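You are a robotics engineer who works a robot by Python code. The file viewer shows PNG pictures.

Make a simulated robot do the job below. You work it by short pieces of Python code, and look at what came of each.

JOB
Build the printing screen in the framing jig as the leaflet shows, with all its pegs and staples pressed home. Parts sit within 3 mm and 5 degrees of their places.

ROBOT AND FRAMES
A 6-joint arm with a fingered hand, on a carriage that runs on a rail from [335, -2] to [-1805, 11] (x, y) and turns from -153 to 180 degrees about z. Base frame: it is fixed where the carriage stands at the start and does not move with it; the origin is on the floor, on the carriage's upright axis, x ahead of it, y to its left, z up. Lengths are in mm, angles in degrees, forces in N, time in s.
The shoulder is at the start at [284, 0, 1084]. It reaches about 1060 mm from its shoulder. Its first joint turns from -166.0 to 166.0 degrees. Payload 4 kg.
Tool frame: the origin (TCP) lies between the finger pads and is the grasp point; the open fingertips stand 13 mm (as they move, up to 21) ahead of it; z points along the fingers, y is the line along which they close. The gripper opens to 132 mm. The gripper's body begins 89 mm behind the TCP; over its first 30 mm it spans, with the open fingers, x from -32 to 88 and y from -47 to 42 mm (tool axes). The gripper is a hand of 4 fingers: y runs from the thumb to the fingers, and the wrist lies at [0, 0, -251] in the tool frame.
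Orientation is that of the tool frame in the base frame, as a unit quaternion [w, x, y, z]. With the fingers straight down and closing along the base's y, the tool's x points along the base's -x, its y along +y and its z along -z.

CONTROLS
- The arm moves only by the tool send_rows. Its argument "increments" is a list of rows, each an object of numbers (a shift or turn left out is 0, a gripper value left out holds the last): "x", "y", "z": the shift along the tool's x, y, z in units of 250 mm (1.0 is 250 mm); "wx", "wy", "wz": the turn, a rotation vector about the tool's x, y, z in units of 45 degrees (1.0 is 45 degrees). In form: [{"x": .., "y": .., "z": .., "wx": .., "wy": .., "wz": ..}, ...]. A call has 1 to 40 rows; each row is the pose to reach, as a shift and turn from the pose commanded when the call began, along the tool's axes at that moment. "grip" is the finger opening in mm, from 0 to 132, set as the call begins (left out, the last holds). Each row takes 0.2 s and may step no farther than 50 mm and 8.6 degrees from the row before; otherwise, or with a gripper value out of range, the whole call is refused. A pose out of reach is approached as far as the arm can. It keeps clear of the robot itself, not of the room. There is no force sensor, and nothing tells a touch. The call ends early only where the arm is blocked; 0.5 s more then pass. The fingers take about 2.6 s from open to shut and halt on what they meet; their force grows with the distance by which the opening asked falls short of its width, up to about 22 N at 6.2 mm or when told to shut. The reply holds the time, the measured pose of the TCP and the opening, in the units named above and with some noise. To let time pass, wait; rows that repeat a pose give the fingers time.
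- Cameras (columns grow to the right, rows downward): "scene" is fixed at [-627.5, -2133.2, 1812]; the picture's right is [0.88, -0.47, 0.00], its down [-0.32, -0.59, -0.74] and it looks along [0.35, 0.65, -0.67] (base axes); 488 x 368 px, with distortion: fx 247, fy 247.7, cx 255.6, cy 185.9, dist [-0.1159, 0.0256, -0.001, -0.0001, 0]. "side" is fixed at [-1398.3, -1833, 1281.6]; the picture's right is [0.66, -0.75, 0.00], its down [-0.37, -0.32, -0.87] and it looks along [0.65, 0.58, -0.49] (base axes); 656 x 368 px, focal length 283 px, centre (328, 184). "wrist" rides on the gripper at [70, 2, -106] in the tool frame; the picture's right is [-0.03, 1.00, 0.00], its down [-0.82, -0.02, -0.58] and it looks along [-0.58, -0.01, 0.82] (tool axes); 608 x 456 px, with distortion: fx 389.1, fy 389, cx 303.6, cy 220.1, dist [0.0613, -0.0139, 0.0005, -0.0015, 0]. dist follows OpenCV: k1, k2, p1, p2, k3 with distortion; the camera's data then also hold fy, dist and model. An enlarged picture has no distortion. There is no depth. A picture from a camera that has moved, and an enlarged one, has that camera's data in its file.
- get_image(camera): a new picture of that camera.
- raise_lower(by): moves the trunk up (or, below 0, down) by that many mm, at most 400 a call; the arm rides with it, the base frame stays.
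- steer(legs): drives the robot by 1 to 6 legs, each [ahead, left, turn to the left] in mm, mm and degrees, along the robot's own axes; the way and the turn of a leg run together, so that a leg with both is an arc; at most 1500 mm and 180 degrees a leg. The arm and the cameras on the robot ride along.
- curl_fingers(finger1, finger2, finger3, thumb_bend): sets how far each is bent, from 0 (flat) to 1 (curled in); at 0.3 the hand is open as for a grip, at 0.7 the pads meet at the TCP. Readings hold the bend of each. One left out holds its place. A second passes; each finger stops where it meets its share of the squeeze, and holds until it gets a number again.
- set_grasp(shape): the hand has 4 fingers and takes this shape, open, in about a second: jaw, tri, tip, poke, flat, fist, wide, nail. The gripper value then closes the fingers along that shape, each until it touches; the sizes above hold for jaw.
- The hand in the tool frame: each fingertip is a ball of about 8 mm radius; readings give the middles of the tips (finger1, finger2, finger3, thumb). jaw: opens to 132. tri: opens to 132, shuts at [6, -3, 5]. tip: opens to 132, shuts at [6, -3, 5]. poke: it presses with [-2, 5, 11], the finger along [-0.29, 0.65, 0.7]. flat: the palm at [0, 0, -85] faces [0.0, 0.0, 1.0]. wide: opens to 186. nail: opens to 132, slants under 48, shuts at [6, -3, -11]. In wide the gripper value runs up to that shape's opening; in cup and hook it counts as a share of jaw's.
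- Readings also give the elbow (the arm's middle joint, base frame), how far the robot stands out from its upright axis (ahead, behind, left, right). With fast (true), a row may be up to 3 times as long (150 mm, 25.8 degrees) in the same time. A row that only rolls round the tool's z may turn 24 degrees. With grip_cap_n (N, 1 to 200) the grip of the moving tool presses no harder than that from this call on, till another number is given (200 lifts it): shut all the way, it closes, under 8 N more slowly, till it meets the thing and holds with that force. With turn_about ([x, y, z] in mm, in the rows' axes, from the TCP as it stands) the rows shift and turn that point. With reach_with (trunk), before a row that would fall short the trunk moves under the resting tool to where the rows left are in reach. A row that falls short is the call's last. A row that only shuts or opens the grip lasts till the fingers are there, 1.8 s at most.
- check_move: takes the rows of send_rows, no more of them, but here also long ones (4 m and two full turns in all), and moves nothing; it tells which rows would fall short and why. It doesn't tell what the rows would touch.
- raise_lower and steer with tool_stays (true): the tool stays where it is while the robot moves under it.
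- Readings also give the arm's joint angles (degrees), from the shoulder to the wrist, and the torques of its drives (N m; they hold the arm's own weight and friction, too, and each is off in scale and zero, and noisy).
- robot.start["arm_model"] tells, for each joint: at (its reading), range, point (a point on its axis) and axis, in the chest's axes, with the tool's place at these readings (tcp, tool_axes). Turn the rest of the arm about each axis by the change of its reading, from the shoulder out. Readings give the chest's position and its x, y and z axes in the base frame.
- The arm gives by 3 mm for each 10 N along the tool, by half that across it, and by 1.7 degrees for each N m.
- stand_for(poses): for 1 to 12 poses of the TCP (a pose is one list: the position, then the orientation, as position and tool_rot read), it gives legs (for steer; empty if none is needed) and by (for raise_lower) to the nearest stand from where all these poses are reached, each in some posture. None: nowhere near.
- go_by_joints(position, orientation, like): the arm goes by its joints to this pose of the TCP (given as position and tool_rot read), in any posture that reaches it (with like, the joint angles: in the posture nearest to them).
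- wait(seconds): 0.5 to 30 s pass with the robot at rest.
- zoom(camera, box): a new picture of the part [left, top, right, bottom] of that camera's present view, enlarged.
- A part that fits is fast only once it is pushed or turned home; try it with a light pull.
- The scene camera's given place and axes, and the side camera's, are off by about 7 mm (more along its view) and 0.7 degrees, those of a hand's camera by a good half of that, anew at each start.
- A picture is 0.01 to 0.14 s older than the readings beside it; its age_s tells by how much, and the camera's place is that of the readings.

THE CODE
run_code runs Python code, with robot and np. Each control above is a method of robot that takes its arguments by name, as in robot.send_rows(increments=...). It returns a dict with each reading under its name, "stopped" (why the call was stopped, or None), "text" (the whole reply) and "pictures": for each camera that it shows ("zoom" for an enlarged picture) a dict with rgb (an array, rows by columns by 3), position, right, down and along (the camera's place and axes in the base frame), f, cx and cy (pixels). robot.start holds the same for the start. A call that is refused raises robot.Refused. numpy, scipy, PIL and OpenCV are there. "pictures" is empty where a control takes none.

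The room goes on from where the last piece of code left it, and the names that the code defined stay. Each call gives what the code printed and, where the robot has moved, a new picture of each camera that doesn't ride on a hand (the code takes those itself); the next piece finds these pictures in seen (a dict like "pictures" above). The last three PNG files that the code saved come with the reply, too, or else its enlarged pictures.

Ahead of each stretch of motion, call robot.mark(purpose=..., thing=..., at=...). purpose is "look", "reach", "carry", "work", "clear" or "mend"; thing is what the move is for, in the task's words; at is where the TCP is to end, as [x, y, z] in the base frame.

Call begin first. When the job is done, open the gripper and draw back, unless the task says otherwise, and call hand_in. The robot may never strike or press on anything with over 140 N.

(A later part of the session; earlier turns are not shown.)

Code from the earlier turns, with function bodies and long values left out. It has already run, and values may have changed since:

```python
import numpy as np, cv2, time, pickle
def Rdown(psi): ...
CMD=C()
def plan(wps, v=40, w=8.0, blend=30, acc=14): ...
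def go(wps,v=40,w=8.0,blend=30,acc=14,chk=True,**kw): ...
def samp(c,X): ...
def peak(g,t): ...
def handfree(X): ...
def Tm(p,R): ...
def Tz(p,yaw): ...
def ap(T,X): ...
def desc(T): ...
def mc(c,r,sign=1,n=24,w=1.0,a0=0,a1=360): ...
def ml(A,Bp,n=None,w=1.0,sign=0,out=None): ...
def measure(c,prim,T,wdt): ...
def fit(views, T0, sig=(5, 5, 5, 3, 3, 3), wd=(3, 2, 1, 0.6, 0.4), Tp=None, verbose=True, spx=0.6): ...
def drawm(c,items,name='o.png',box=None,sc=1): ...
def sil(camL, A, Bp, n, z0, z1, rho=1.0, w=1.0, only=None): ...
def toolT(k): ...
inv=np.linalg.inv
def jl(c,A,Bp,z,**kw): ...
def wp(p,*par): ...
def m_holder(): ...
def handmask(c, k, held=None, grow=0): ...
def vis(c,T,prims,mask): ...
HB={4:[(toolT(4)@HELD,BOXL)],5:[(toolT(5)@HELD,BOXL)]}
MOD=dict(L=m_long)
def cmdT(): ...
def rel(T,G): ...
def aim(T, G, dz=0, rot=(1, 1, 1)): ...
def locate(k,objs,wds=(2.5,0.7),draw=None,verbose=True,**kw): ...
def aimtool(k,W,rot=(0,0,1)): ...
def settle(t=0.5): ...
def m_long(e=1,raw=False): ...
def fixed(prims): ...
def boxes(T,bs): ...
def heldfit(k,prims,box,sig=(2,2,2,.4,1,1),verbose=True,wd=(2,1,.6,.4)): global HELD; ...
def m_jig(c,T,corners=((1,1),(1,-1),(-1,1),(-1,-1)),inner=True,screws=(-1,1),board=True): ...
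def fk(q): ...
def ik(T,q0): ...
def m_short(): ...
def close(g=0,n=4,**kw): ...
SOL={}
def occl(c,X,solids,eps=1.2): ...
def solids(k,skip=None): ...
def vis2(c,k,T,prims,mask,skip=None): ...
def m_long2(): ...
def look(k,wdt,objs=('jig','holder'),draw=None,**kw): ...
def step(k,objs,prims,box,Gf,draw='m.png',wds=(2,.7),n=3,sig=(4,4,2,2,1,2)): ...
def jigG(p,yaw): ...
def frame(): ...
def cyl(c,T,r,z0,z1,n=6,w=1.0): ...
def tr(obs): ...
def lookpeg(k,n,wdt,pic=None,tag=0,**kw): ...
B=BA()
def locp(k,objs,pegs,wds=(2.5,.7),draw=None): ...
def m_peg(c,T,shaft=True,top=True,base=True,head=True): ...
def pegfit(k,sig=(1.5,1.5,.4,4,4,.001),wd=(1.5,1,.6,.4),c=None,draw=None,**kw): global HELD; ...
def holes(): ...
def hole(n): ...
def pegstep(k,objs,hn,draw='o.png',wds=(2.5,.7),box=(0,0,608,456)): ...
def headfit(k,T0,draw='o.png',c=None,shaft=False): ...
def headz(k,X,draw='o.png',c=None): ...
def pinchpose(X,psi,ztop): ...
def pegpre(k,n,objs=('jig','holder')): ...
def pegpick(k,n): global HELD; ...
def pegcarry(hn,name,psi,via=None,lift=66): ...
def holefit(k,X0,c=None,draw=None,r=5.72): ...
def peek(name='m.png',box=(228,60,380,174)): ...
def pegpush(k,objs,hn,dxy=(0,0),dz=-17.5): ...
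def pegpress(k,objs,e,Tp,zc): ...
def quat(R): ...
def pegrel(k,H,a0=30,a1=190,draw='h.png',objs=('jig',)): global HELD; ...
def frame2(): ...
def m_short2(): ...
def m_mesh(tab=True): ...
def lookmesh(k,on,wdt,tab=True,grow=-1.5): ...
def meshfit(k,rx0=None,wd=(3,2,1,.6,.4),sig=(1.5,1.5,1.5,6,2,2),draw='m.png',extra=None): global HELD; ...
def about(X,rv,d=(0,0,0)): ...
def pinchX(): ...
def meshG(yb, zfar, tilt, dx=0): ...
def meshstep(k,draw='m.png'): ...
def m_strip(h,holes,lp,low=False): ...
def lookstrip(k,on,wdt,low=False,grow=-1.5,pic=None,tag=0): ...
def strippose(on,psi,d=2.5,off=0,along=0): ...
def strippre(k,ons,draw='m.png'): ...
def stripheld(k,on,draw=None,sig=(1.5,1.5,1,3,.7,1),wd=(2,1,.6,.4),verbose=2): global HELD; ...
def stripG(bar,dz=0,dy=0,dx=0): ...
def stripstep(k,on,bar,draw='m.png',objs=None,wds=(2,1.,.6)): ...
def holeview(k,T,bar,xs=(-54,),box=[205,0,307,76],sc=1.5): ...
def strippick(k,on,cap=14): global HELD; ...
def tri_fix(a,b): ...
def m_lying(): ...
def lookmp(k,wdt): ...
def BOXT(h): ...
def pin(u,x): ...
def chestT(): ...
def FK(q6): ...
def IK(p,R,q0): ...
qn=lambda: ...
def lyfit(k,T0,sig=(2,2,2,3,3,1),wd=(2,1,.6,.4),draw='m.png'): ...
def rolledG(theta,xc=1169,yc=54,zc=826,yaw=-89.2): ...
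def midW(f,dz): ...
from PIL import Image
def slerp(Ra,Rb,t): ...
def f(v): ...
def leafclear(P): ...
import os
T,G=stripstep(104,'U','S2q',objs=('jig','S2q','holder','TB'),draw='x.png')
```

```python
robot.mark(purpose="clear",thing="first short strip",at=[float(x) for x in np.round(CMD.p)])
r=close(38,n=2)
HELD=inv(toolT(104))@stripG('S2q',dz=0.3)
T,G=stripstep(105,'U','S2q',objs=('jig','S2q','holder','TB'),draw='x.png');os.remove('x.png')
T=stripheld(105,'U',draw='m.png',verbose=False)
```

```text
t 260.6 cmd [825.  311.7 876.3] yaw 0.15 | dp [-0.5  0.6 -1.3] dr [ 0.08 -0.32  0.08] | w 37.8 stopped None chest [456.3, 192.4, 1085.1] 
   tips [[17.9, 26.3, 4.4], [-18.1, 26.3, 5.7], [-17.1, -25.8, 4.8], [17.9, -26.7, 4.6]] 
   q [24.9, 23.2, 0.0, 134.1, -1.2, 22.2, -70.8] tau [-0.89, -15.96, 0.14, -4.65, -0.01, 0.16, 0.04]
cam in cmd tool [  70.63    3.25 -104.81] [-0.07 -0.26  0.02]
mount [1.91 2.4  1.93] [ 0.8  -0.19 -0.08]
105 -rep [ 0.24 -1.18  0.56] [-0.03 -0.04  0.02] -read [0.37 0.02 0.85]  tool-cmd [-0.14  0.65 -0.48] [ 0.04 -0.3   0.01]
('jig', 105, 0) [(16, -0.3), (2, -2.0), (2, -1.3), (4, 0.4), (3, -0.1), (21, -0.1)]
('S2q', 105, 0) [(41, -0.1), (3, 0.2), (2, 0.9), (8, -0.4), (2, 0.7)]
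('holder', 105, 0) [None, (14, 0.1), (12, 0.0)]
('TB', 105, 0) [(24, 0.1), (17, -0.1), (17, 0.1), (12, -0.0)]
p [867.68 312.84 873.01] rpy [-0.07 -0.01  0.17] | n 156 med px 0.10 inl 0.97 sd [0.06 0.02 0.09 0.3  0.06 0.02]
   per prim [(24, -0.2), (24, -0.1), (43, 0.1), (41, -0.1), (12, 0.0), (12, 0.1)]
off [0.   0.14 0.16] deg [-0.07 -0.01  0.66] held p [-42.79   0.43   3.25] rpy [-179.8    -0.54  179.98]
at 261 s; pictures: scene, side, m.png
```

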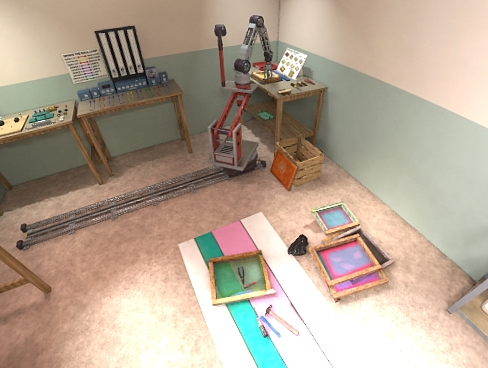

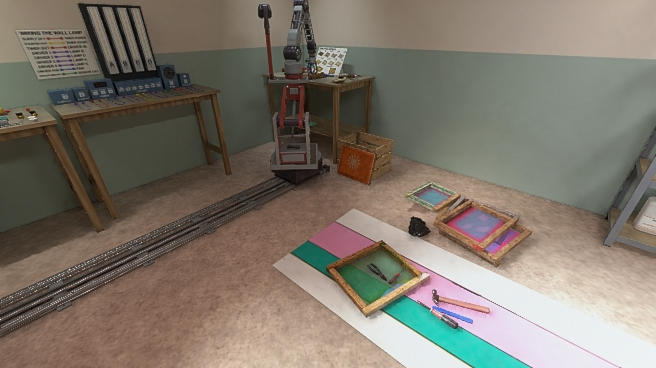

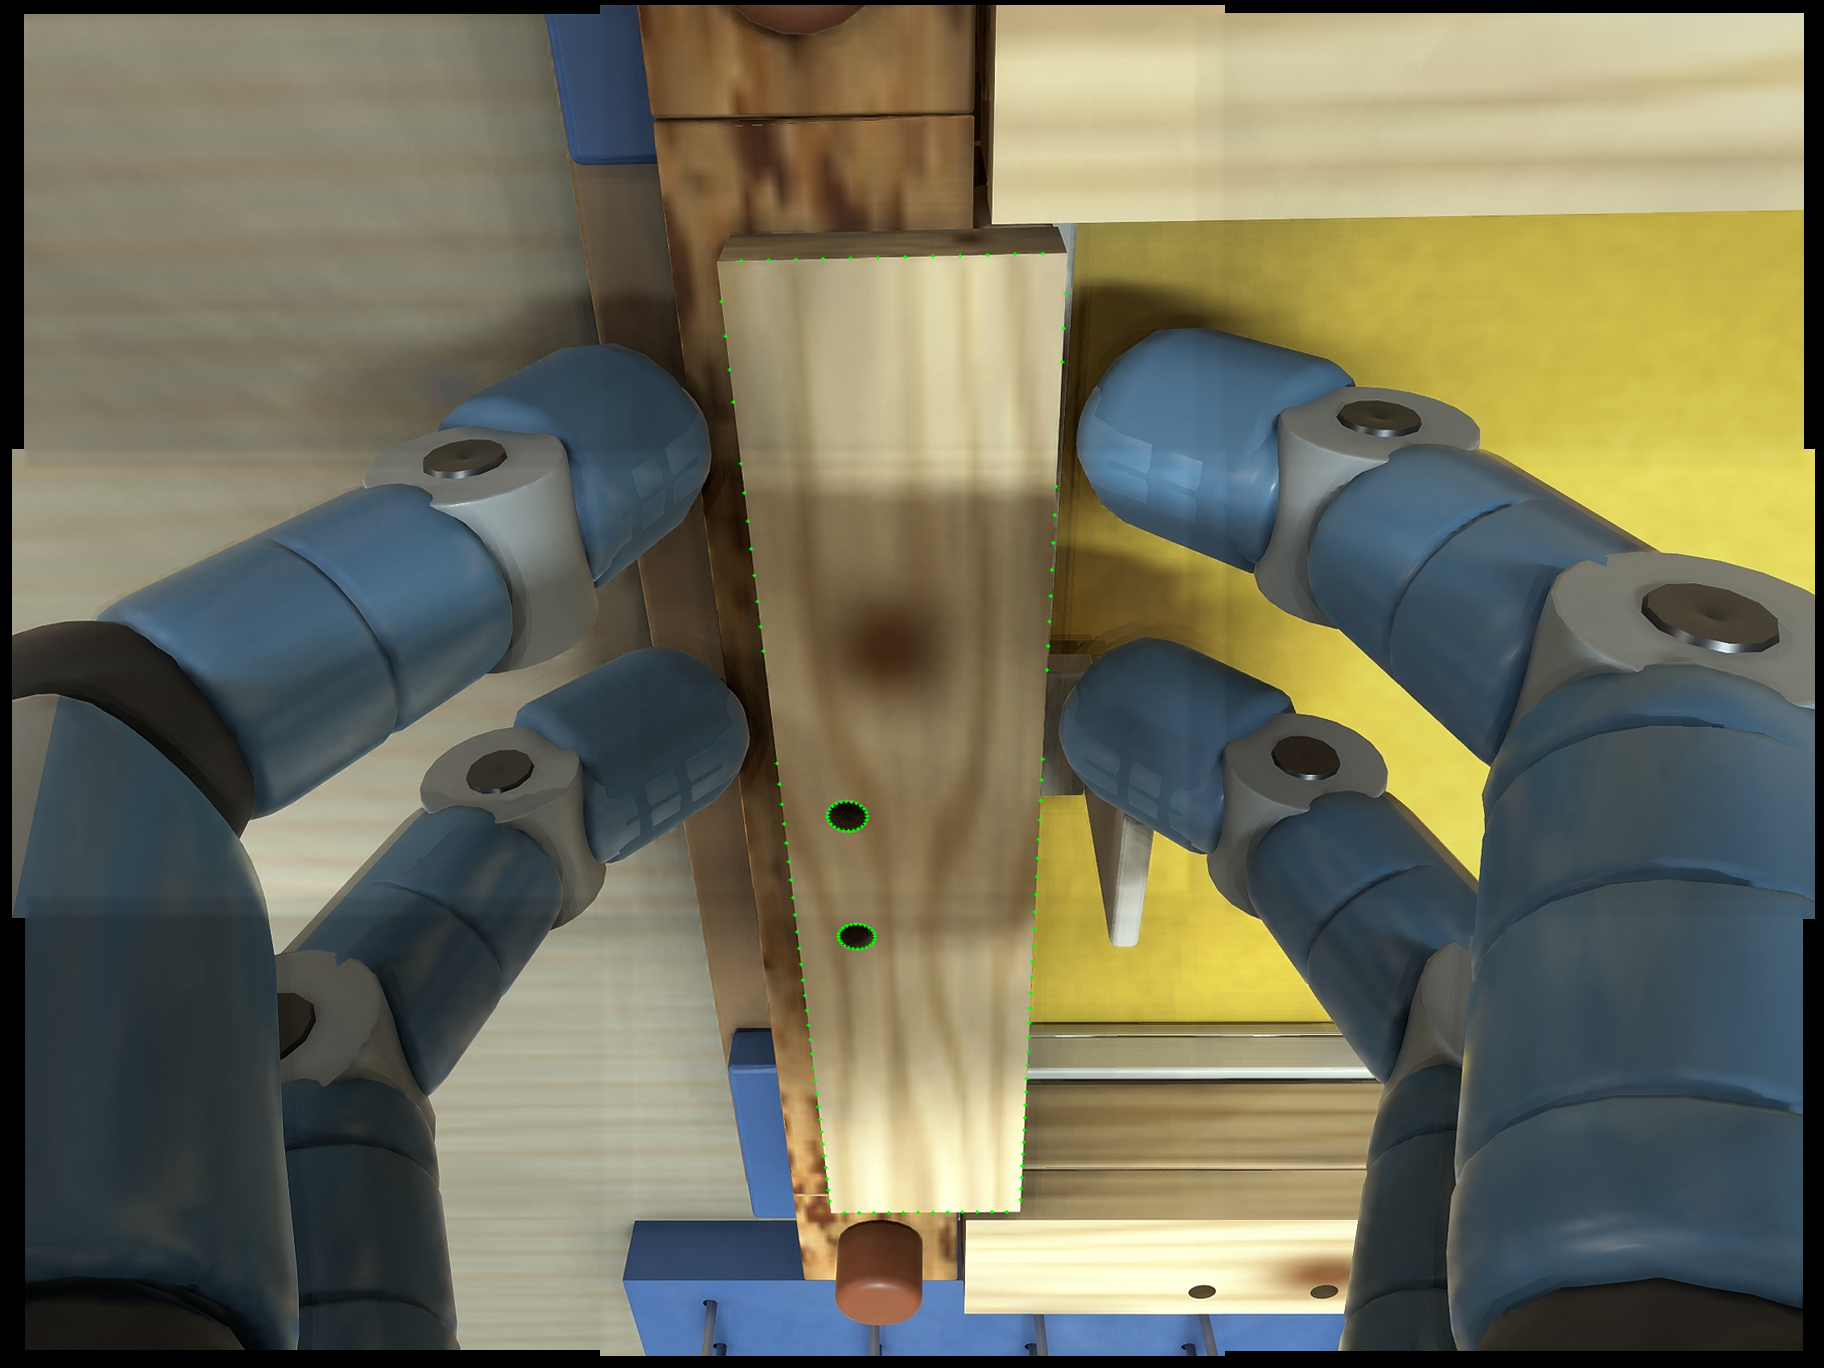

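```python
B.obj['UA']=dict(T=T.copy(),lev=('bartop',21.2,0.4));SOL['UA']=(BOXT(79.5),105,1e9);HB.pop(105,None)
for wdt in (1,.6): lookstrip(105,'UA',wdt);B.solve(it=4,verbose=False)
pg,Rg=strippose('UB@0',-0.3,d=4.6-0.7,along=-43,off=0)
pt=pg-np.array([-2.3,1.1,-0.4]);print(pt)
robot.mark(purpose="reach",thing="second short strip",at=[float(x) for x in np.round(pt)])
wps=[(CMD.p+[0,0,28],CMD.R),(np.array([810,170,912.]),Rg),(pt+[0,6,38],Rg),(pt+[0,0,20],Rg),(pt,Rg)]
ps=plan(wps,v=40,w=7,blend=14,acc=10);print([np.round(p-pt,1) for p,R in ps[-7:]])
```

```text
[768.8  -64.85 854.64]
[array([ 21.7, 126.8,  48.2]), array([14.9, 88.8, 45. ]), array([ 8.1, 50.9, 41.8]), array([ 2. , 16.9, 38.9]), array([-0. ,  1.2, 22.5]), array([0. , 0. , 6.6]), array([0., 0., 0.])]
at 261 s; pictures: none, as the robot has not moved
```

```python
r=go(wps[:-1],v=40,w=7,blend=14,acc=10)
strippre(106,['UB@0'],draw='x.png');os.remove('x.png')
E=inv(toolT(106))@B.obj['UB@0']['T']@Tz([-43,8.1,0],0);print(desc(E))
assert abs(E[1,3])<2 and abs(E[0,3])<3 and 17<E[2,3]<24
r=go([(CMD.p+CMD.R@(E[:3,3]-[0,0,0.7]),CMD.R)],v=12,w=3,acc=6)
strippre(107,['UB@0'],draw='m.png')
E=inv(toolT(107))@B.obj['UB@0']['T']@Tz([-43,8.1,0],0);print(desc(E))
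```

```text
t 264.1 cmd [768.8 -64.9 874.6] yaw -0.30 | dp [-0.7  2.4 -0.5] dr [ 0.11 -0.   -0.04] | w 38.5 stopped None chest [456.3, 192.4, 1085.1] 
   tips [[17.9, 26.3, 4.4], [-18.4, 26.8, 4.8], [-17.1, -25.8, 4.8], [17.9, -26.7, 4.6]] 
   q [82.6, 24.8, 0.0, 131.2, 0.1, 24.1, -129.2] tau [-1.49, -17.37, 0.02, -4.45, -0.13, 0.07, 0.1]
cam in cmd tool [  70.92    2.98 -106.16] [-0.2   0.13  0.13]
106 -rep [-0.24  0.07 -0.34] [ 0.   -0.02  0.06] -read [-0.96 -0.5   0.02]  tool-cmd [-1.67  1.85 -0.52] [ 0.21  0.11 -0.07]
('UB@0', 106, 0) [(24, -0.1), (24, -0.1), (41, -0.0), (47, -0.0), (12, -0.0), (12, 0.1)]
['p [809.62 -72.05 853.67] rpy [ 0.    0.01 -0.38]'] 
in tool p [-42.59  -0.75  20.36] rpy [ 179.8     0.11 -179.99]
p [ 0.41 -0.74 20.44] rpy [ 179.8     0.11 -179.99]
t 265.2 cmd [768.4 -65.6 854.9] yaw -0.30 | dp [ 0.6  1.1 -0.4] dr [ 0.    0.11 -0.04] | w 38.5 stopped None chest [456.4, 192.4, 1085.1] 
   tips [[17.9, 26.3, 4.4], [-18.4, 26.8, 4.8], [-17.1, -25.8, 4.8], [17.9, -26.7, 4.6]] 
   q [82.8, 27.5, 0.0, 131.1, 0.1, 21.4, -129.3] tau [-1.01, -18.14, 0.05, -4.26, -0.09, 0.05, 0.11]
cam in cmd tool [  69.09    1.33 -106.9 ] [-0.07 -0.04  0.08]
107 -rep [-0.44  0.37 -0.49] [0.01 0.03 0.01] -read [-0.43 -0.83  0.62]  tool-cmd [0.19 0.26 0.22] [ 0.08 -0.01 -0.07]
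('UB@0', 107, 0) [(24, -0.2), (24, -0.1), (40, 0.1), (35, -0.1), (12, 0.0), (12, -0.0)]
['p [809.74 -72.03 853.69] rpy [-0.    0.01 -0.38]'] 
in tool p [-41.21   1.67   1.44] rpy [ 179.92   -0.02 -179.99]
p [1.79 1.68 1.43] rpy [ 179.92   -0.02 -179.99]
at 265 s; pictures: scene, side, m.png
```

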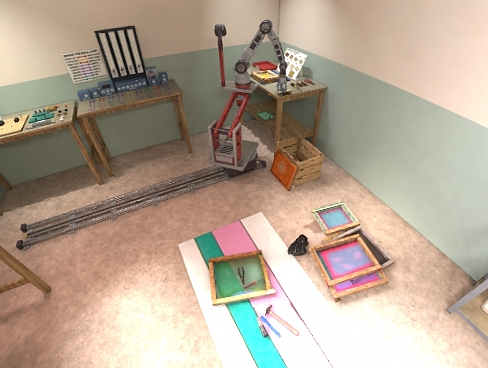

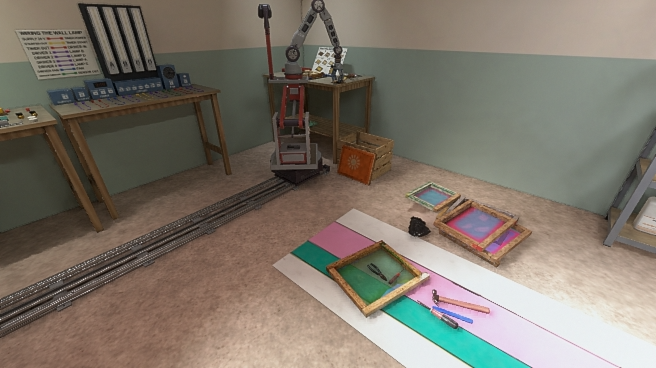

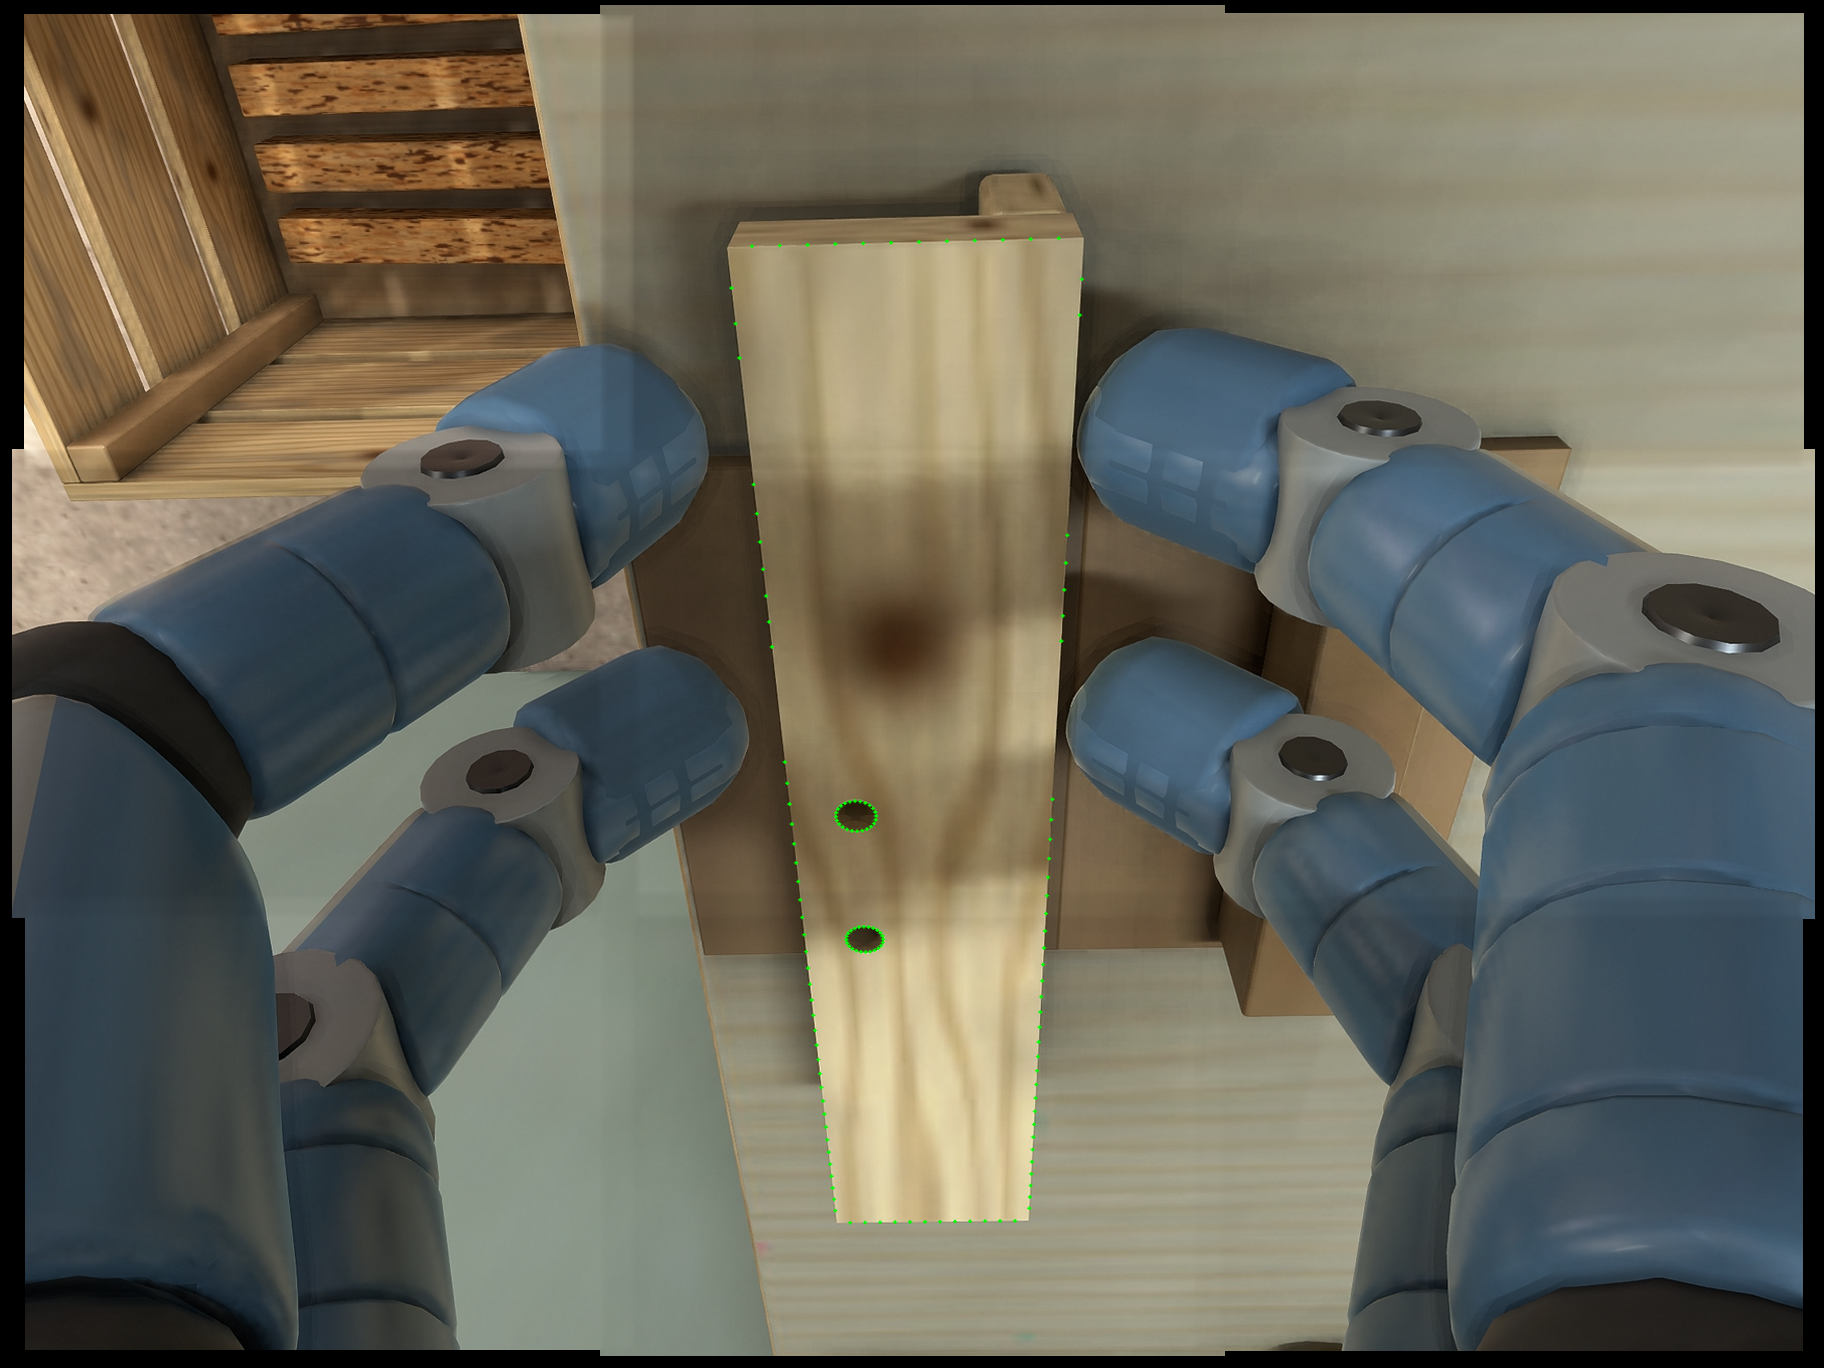

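```python
r=go([(CMD.p+[-0.7,0.6,-0.7],CMD.R)],v=4,w=3,acc=4)
strippre(108,['UB@0'],draw='x.png');os.remove('x.png')
E=inv(toolT(108))@B.obj['UB@0']['T']@Tz([-43,8.1,0],0);print(desc(E))
if E[2,3]<1.2: T=strippick(109,'UB@0',cap=14)
```

```text
t 265.8 cmd [767.7 -65.  854.2] yaw -0.30 | dp [ 0.   1.2 -0. ] dr [ 0.    0.   -0.04] | w 38.5 stopped None chest [456.3, 192.4, 1085.2] 
   tips [[17.9, 26.3, 4.4], [-18.4, 26.8, 4.8], [-17.1, -25.8, 4.8], [17.9, -26.7, 4.6]] 
   q [82.6, 27.5, 0.0, 131.4, 0.1, 21.1, -129.2] tau [-0.93, -17.81, 0.07, -4.2, -0.01, 0.02, 0.02]
cam in cmd tool [  70.2     2.82 -106.2 ] [-0.06  0.04  0.  ]
108 -rep [ 0.53 -0.06  0.14] [ 0.   -0.03 -0.03] -read [-0.02  0.15  0.12]  tool-cmd [-0.    1.34  0.12] [ 0.06  0.02 -0.04]
('UB@0', 108, 0) [(24, -0.1), (24, -0.2), (36, 0.0), (37, -0.0), (12, 0.1), (12, 0.1)]
['p [809.68 -72.02 853.66] rpy [-0.    0.01 -0.37]'] 
in tool p [-42.05  -0.03   0.64] rpy [ 179.94    0.01 -179.96]
p [ 0.95 -0.    0.65] rpy [ 179.94    0.01 -179.96]
t 267.6 cmd [767.7 -65.  854.2] yaw -0.30 | dp [-0.1  1.2 -0.1] dr [ 0.    0.   -0.04] | w 28.6 stopped None chest [456.3, 192.4, 1085.1] 
   tips [[17.9, 22.0, 5.0], [-17.7, 21.7, 3.8], [-17.3, -20.5, 4.6], [18.8, -19.7, 5.4]] 
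   q [82.6, 27.6, 0.0, 131.4, 0.1, 21.1, -129.2] tau [-0.83, -17.44, 0.07, -4.26, -0.05, 0.11, 0.05]
cam in cmd tool [  70.2     2.72 -106.1 ] [-0.07  0.08  0.01]
p [809.77 -63.44 854.18] rpy [-0.26  0.12 -1.01] | n 139 med px 0.09 inl 1.00 sd [0.06 0.02 0.09 0.29 0.06 0.03]
   per prim [(24, -0.2), (24, -0.2), (33, 0.0), (34, -0.1), (12, 0.0), (12, 0.0)]
p [809.63 -71.54 854.22] rpy [-0.26  0.12 -1.01] held p [-42.08   0.46   0.12] rpy [ 179.68   -0.1  -179.33]
at 268 s; pictures: scene, side, m.png
```

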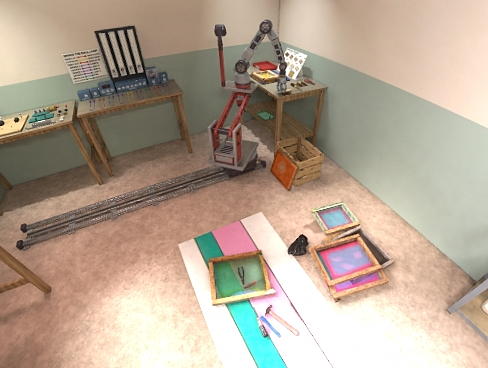

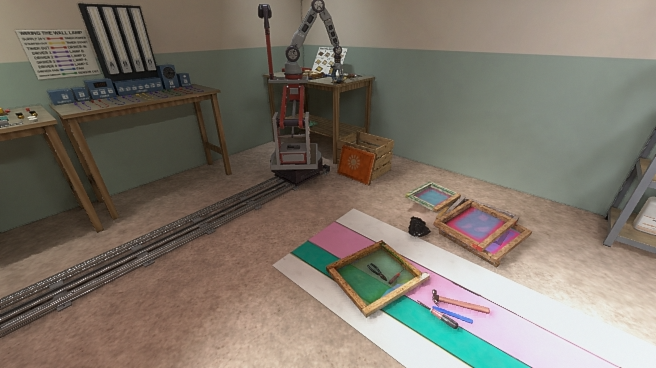

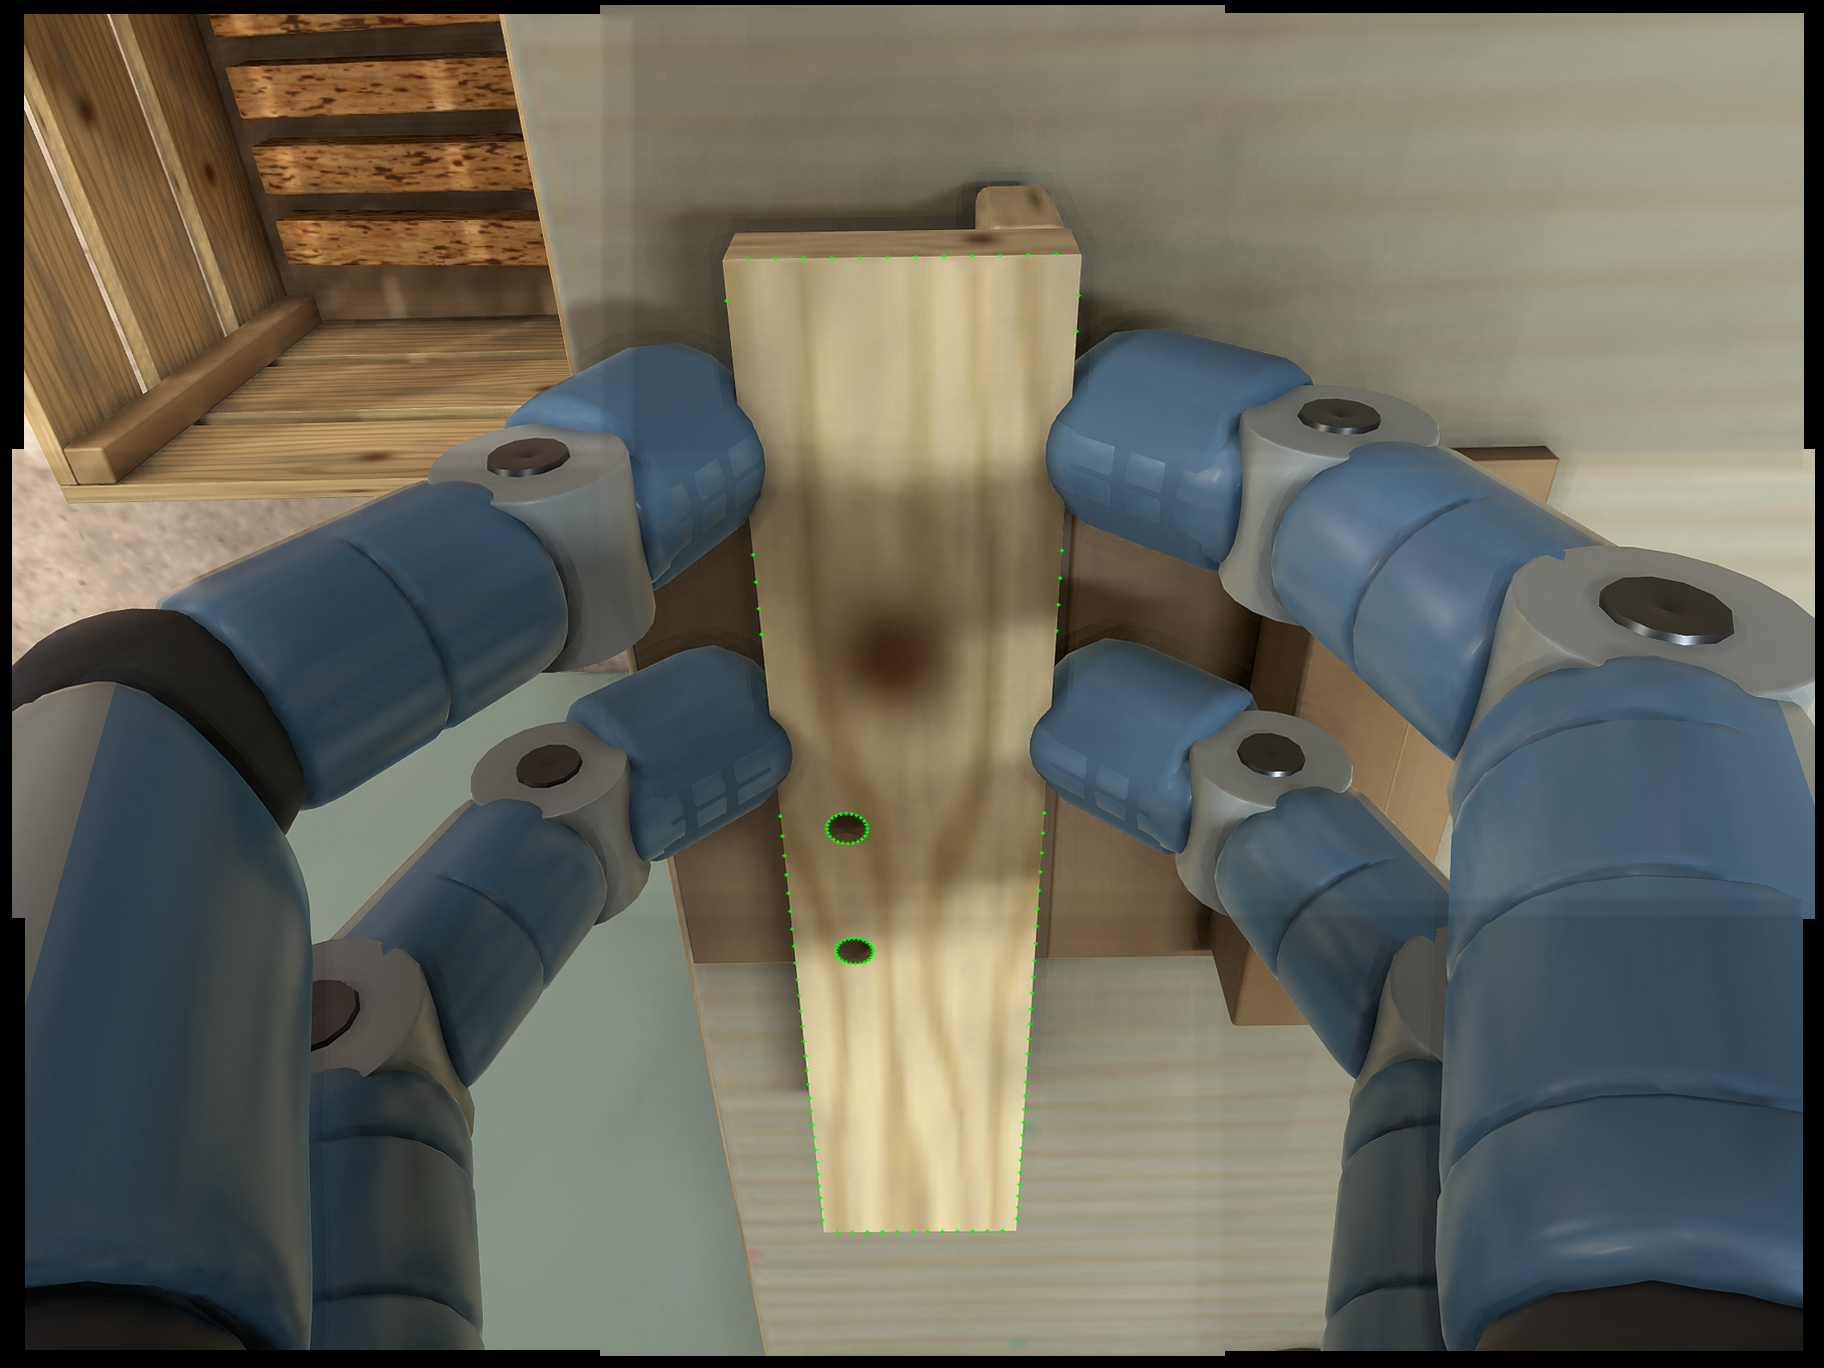

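```python
B.obj['S1q']=dict(B.obj['S1p']);B.obj['S1q']['T']=Tz([.3,0,0],0)@B.obj['S1p']['T']
G=stripG('S1q',dz=35,dy=1.0);Tt=G@inv(HELD);print(desc(Tt))
robot.mark(purpose="carry",thing="second short strip",at=[float(x) for x in np.round(Tt[:3,3])])
wps=[(CMD.p+[0,1.5,42],CMD.R),(np.array([830,130,920.]),Rdown(-58)),(np.array([880,350,922.]),Rdown(-125)),(Tt[:3,3]+[0,-18,6],Rdown(-177)),(Tt[:3,3],Tt[:3,:3])]
r=go(wps,v=27,w=7,blend=18,acc=7)
assert r['gripper_width']>24
T,G=stripstep(110,'U','S1q',objs=('jig','S1q','TA'))
```

```text
p [911.34 566.28 908.04] rpy [179.68   0.1    0.2 ]
t 274.2 cmd [911.3 566.3 908. ] yaw -179.80 | dp [-0.   1.5 -0.6] dr [-0.02 -0.33 -0.2 ] | w 28.5 stopped None chest [456.4, 192.4, 1085.1] 
   tips [[17.4, 21.9, 4.5], [-17.7, 21.7, 3.8], [-17.3, -20.5, 4.6], [18.8, -19.7, 5.4]] 
   q [3.6, 37.9, 0.0, 96.6, -0.6, 45.4, 130.0] tau [-0.32, -24.46, 0.08, -7.34, 0.03, -0.03, 0.04]
cam in cmd tool [  69.27    2.63 -106.47] [-0.02  0.41  0.23]
mount [1.92 2.41 1.94] [ 0.8  -0.19 -0.08]
110 -rep [-0.73  0.89  0.13] [ 0.01  0.04 -0.01] -read [-0.41 -1.47  0.59]  tool-cmd [-0.45  0.04 -0.05] [-0.01 -0.38 -0.24]
('jig', 110, 0) [(4, 0.2), (3, 0.0), (16, 0.1), (2, 0.1), (2, 0.1), (14, 0.2), (15, -0.5)]
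('S1q', 110, 0) [(34, -0.3), (5, 1.0), (8, -0.1)]
('TA', 110, 0) [(24, 0.2), (24, 0.1), (17, -0.1), (14, 0.1)]
p [868.62 565.89 907.67] rpy [  0.18   0.4  179.41] | n 138 med px 0.12 inl 0.99 sd [0.06 0.02 0.09 0.3  0.06 0.03]
   per prim [(24, -0.2), (24, -0.1), (32, 0.0), (34, 0.0), (12, 0.0), (12, 0.0)]
off [-0.4  -0.67 34.72] deg [-0.18 -0.4  -0.44] held p [-42.26   0.46   0.12] rpy [ 179.85   -0.12 -179.45]
at 274 s; pictures: scene, side, m.png
```

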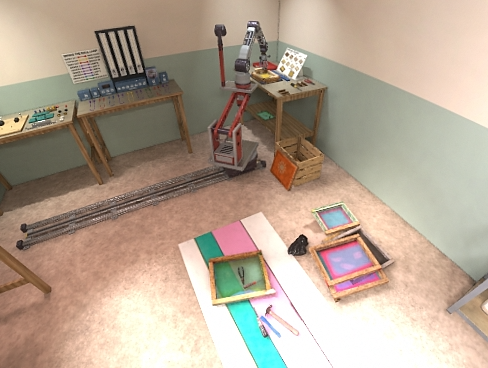

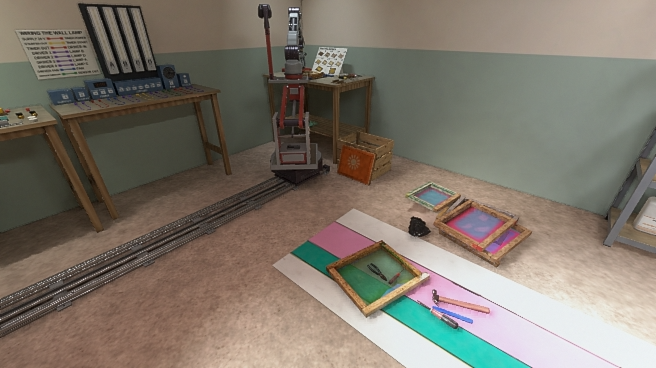

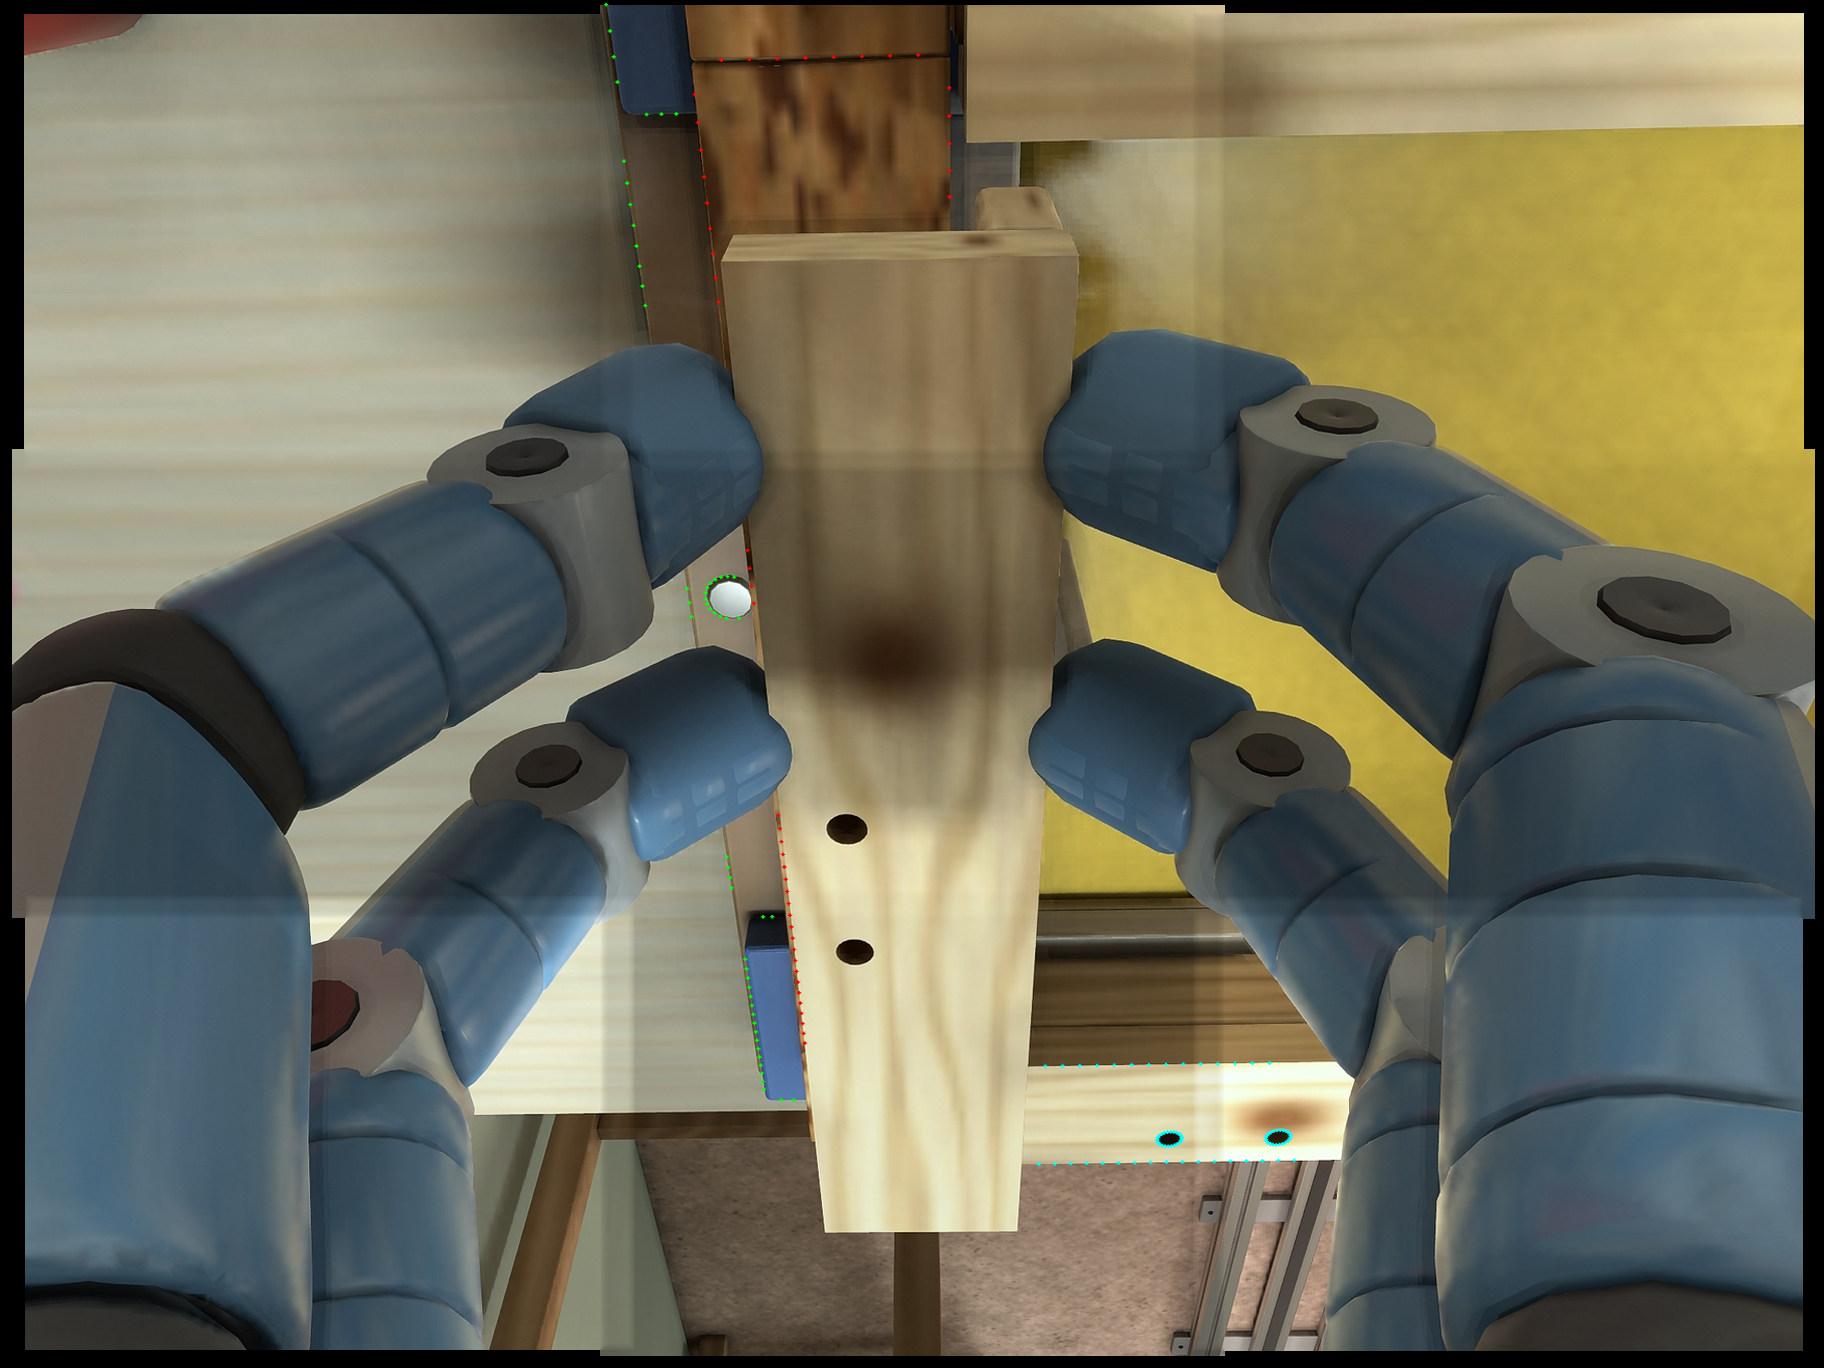

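```python
print(desc(B.obj['S1q']['T']),desc(B.obj['S1p']['T']),desc(B.obj['TA']['T']))
c=B.C(110);drawm(c,[(Tz([.3,0,0],0)@B.obj['S1p']['T'],fixed(MOD['S']()))],'x.png')
im=Image.open('x.png');os.remove('x.png');w=Image.new('RGB',(1600,900));w.paste(im.crop((620,0,1020,450)).resize((800,900)),(0,0));w.paste(im.crop((620,750,1020,1200)).resize((800,900)),(800,0));w.save('m.png')
```

```text
p [869.11 574.66 863.92] rpy [ -0.     0.   179.84] p [869.06 574.77 864.  ] rpy [  0.     0.   179.53] p [761.88 440.67 873.12] rpy [ -0.    -0.01 -90.24]
at 274 s; pictures: m.png
```

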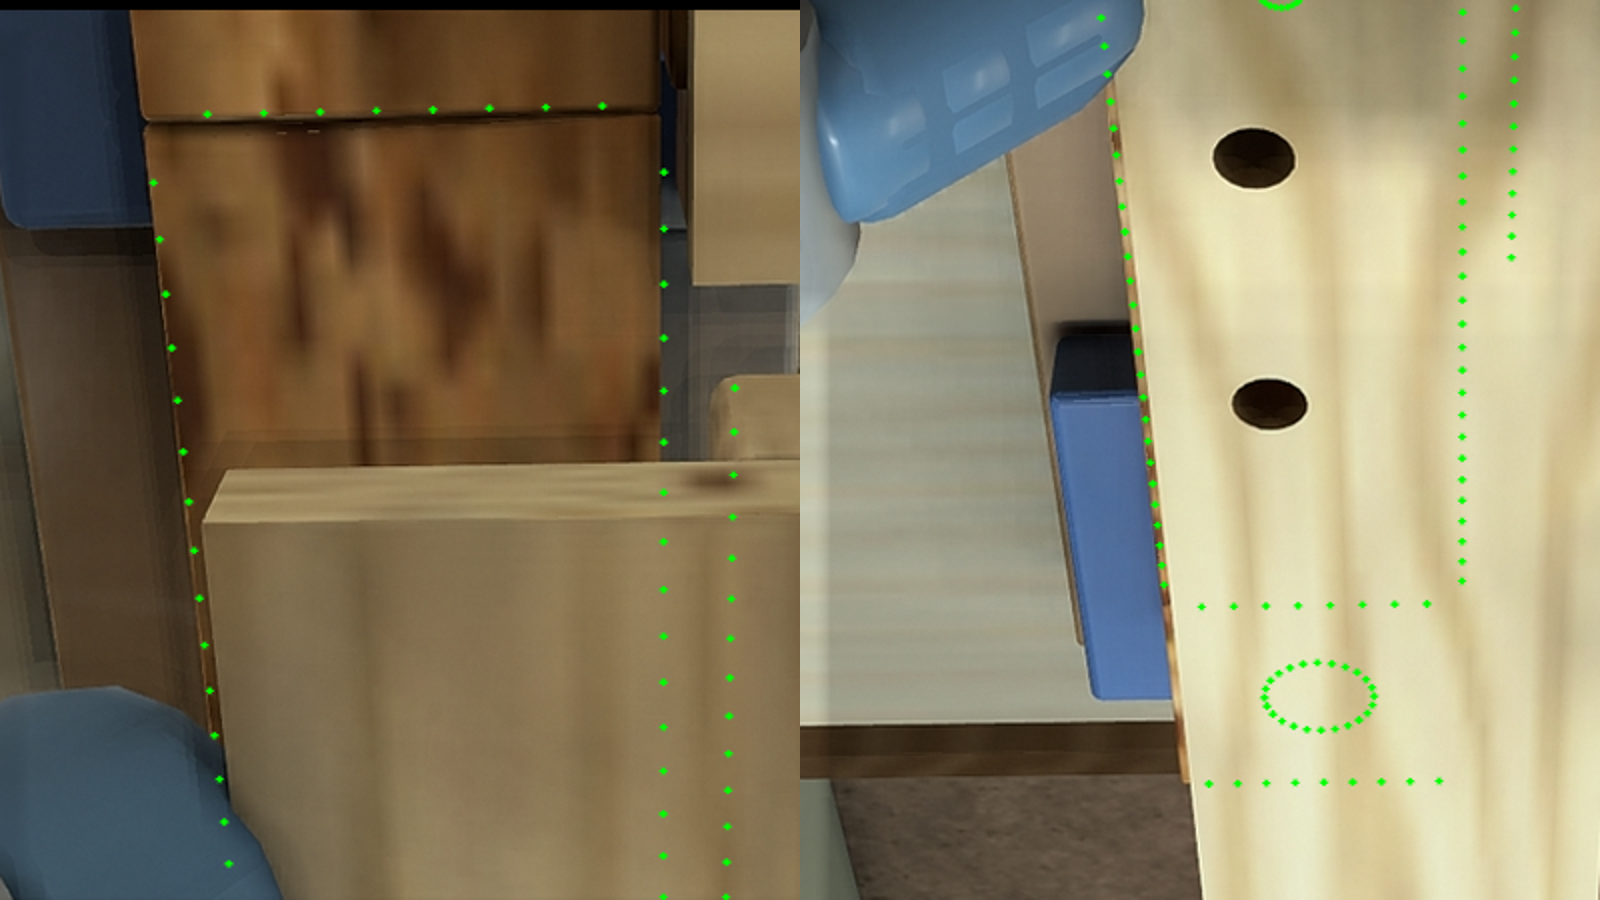

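```python
B.eo.pop(('S1q',110,0));B.obj.pop('S1q');B.solve(it=5,verbose=False)
T=stripheld(110,'U');print(rel(T,stripG('S1p')))
r=go([aim(T,stripG('S1p',dz=5.0,dy=1.2))],v=9,w=3,acc=4)
T,G=stripstep(111,'U','S1p',objs=('jig','S1p','TA'),draw='m.png')
```

```text
p [868.64 565.9  907.71] rpy [  0.18   0.41 179.4 ] | n 139 med px 0.12 inl 0.99 sd [0.06 0.02 0.09 0.3  0.06 0.03]
   per prim [(24, -0.2), (24, -0.1), (33, 0.0), (34, 0.0), (12, 0.0), (12, 0.0)]
off [-0.33 -0.79 34.7 ] deg [-0.18 -0.4  -0.13]
t 275.6 cmd [911.7 566.  878. ] yaw -179.66 | dp [-0.4  3.  -0.6] dr [ 0.14 -0.39 -0.34] | w 28.5 stopped None chest [456.4, 192.4, 1085.1] 
   tips [[17.4, 21.9, 4.5], [-17.7, 21.7, 3.8], [-17.3, -20.5, 4.6], [18.8, -19.7, 5.4]] 
   q [3.8, 40.7, 0.0, 97.1, 0.1, 42.3, 129.3] tau [-1.29, -24.53, 0.0, -6.85, -0.07, -0.02, 0.12]
cam in cmd tool [  68.18    1.14 -106.38] [0.12 0.43 0.32]
mount [1.97 2.41 1.93] [ 0.8  -0.2  -0.08]
111 -rep [ 0.27 -0.48 -0.21] [-0.01 -0.01  0.03] -read [-0.04 -2.59  0.06]  tool-cmd [-0.42  0.43 -0.56] [ 0.11 -0.44 -0.29]
('jig', 111, 0) [(4, 1.5), (3, -0.2), (16, -0.3), (2, 0.1), (2, -0.2), (19, 0.3)]
('S1p', 111, 0) [(36, -0.5), (3, 0.0), (4, 1.4), (8, 0.2)]
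('TA', 111, 0) [(24, 0.1), (17, -0.0), (14, 0.1), (10, -0.2)]
p [869.01 565.87 877.36] rpy [ -0.21   0.04 179.51] | n 139 med px 0.09 inl 1.00 sd [0.06 0.02 0.09 0.3  0.06 0.03]
   per prim [(24, -0.1), (24, -0.1), (33, 0.0), (34, -0.0), (12, 0.1), (12, 0.1)]
off [ 0.01 -0.95  4.37] deg [ 0.21 -0.04 -0.02] held p [-42.25   0.5    0.14] rpy [ 179.76   -0.1  -179.47]
at 276 s; pictures: scene, side, m.png
```

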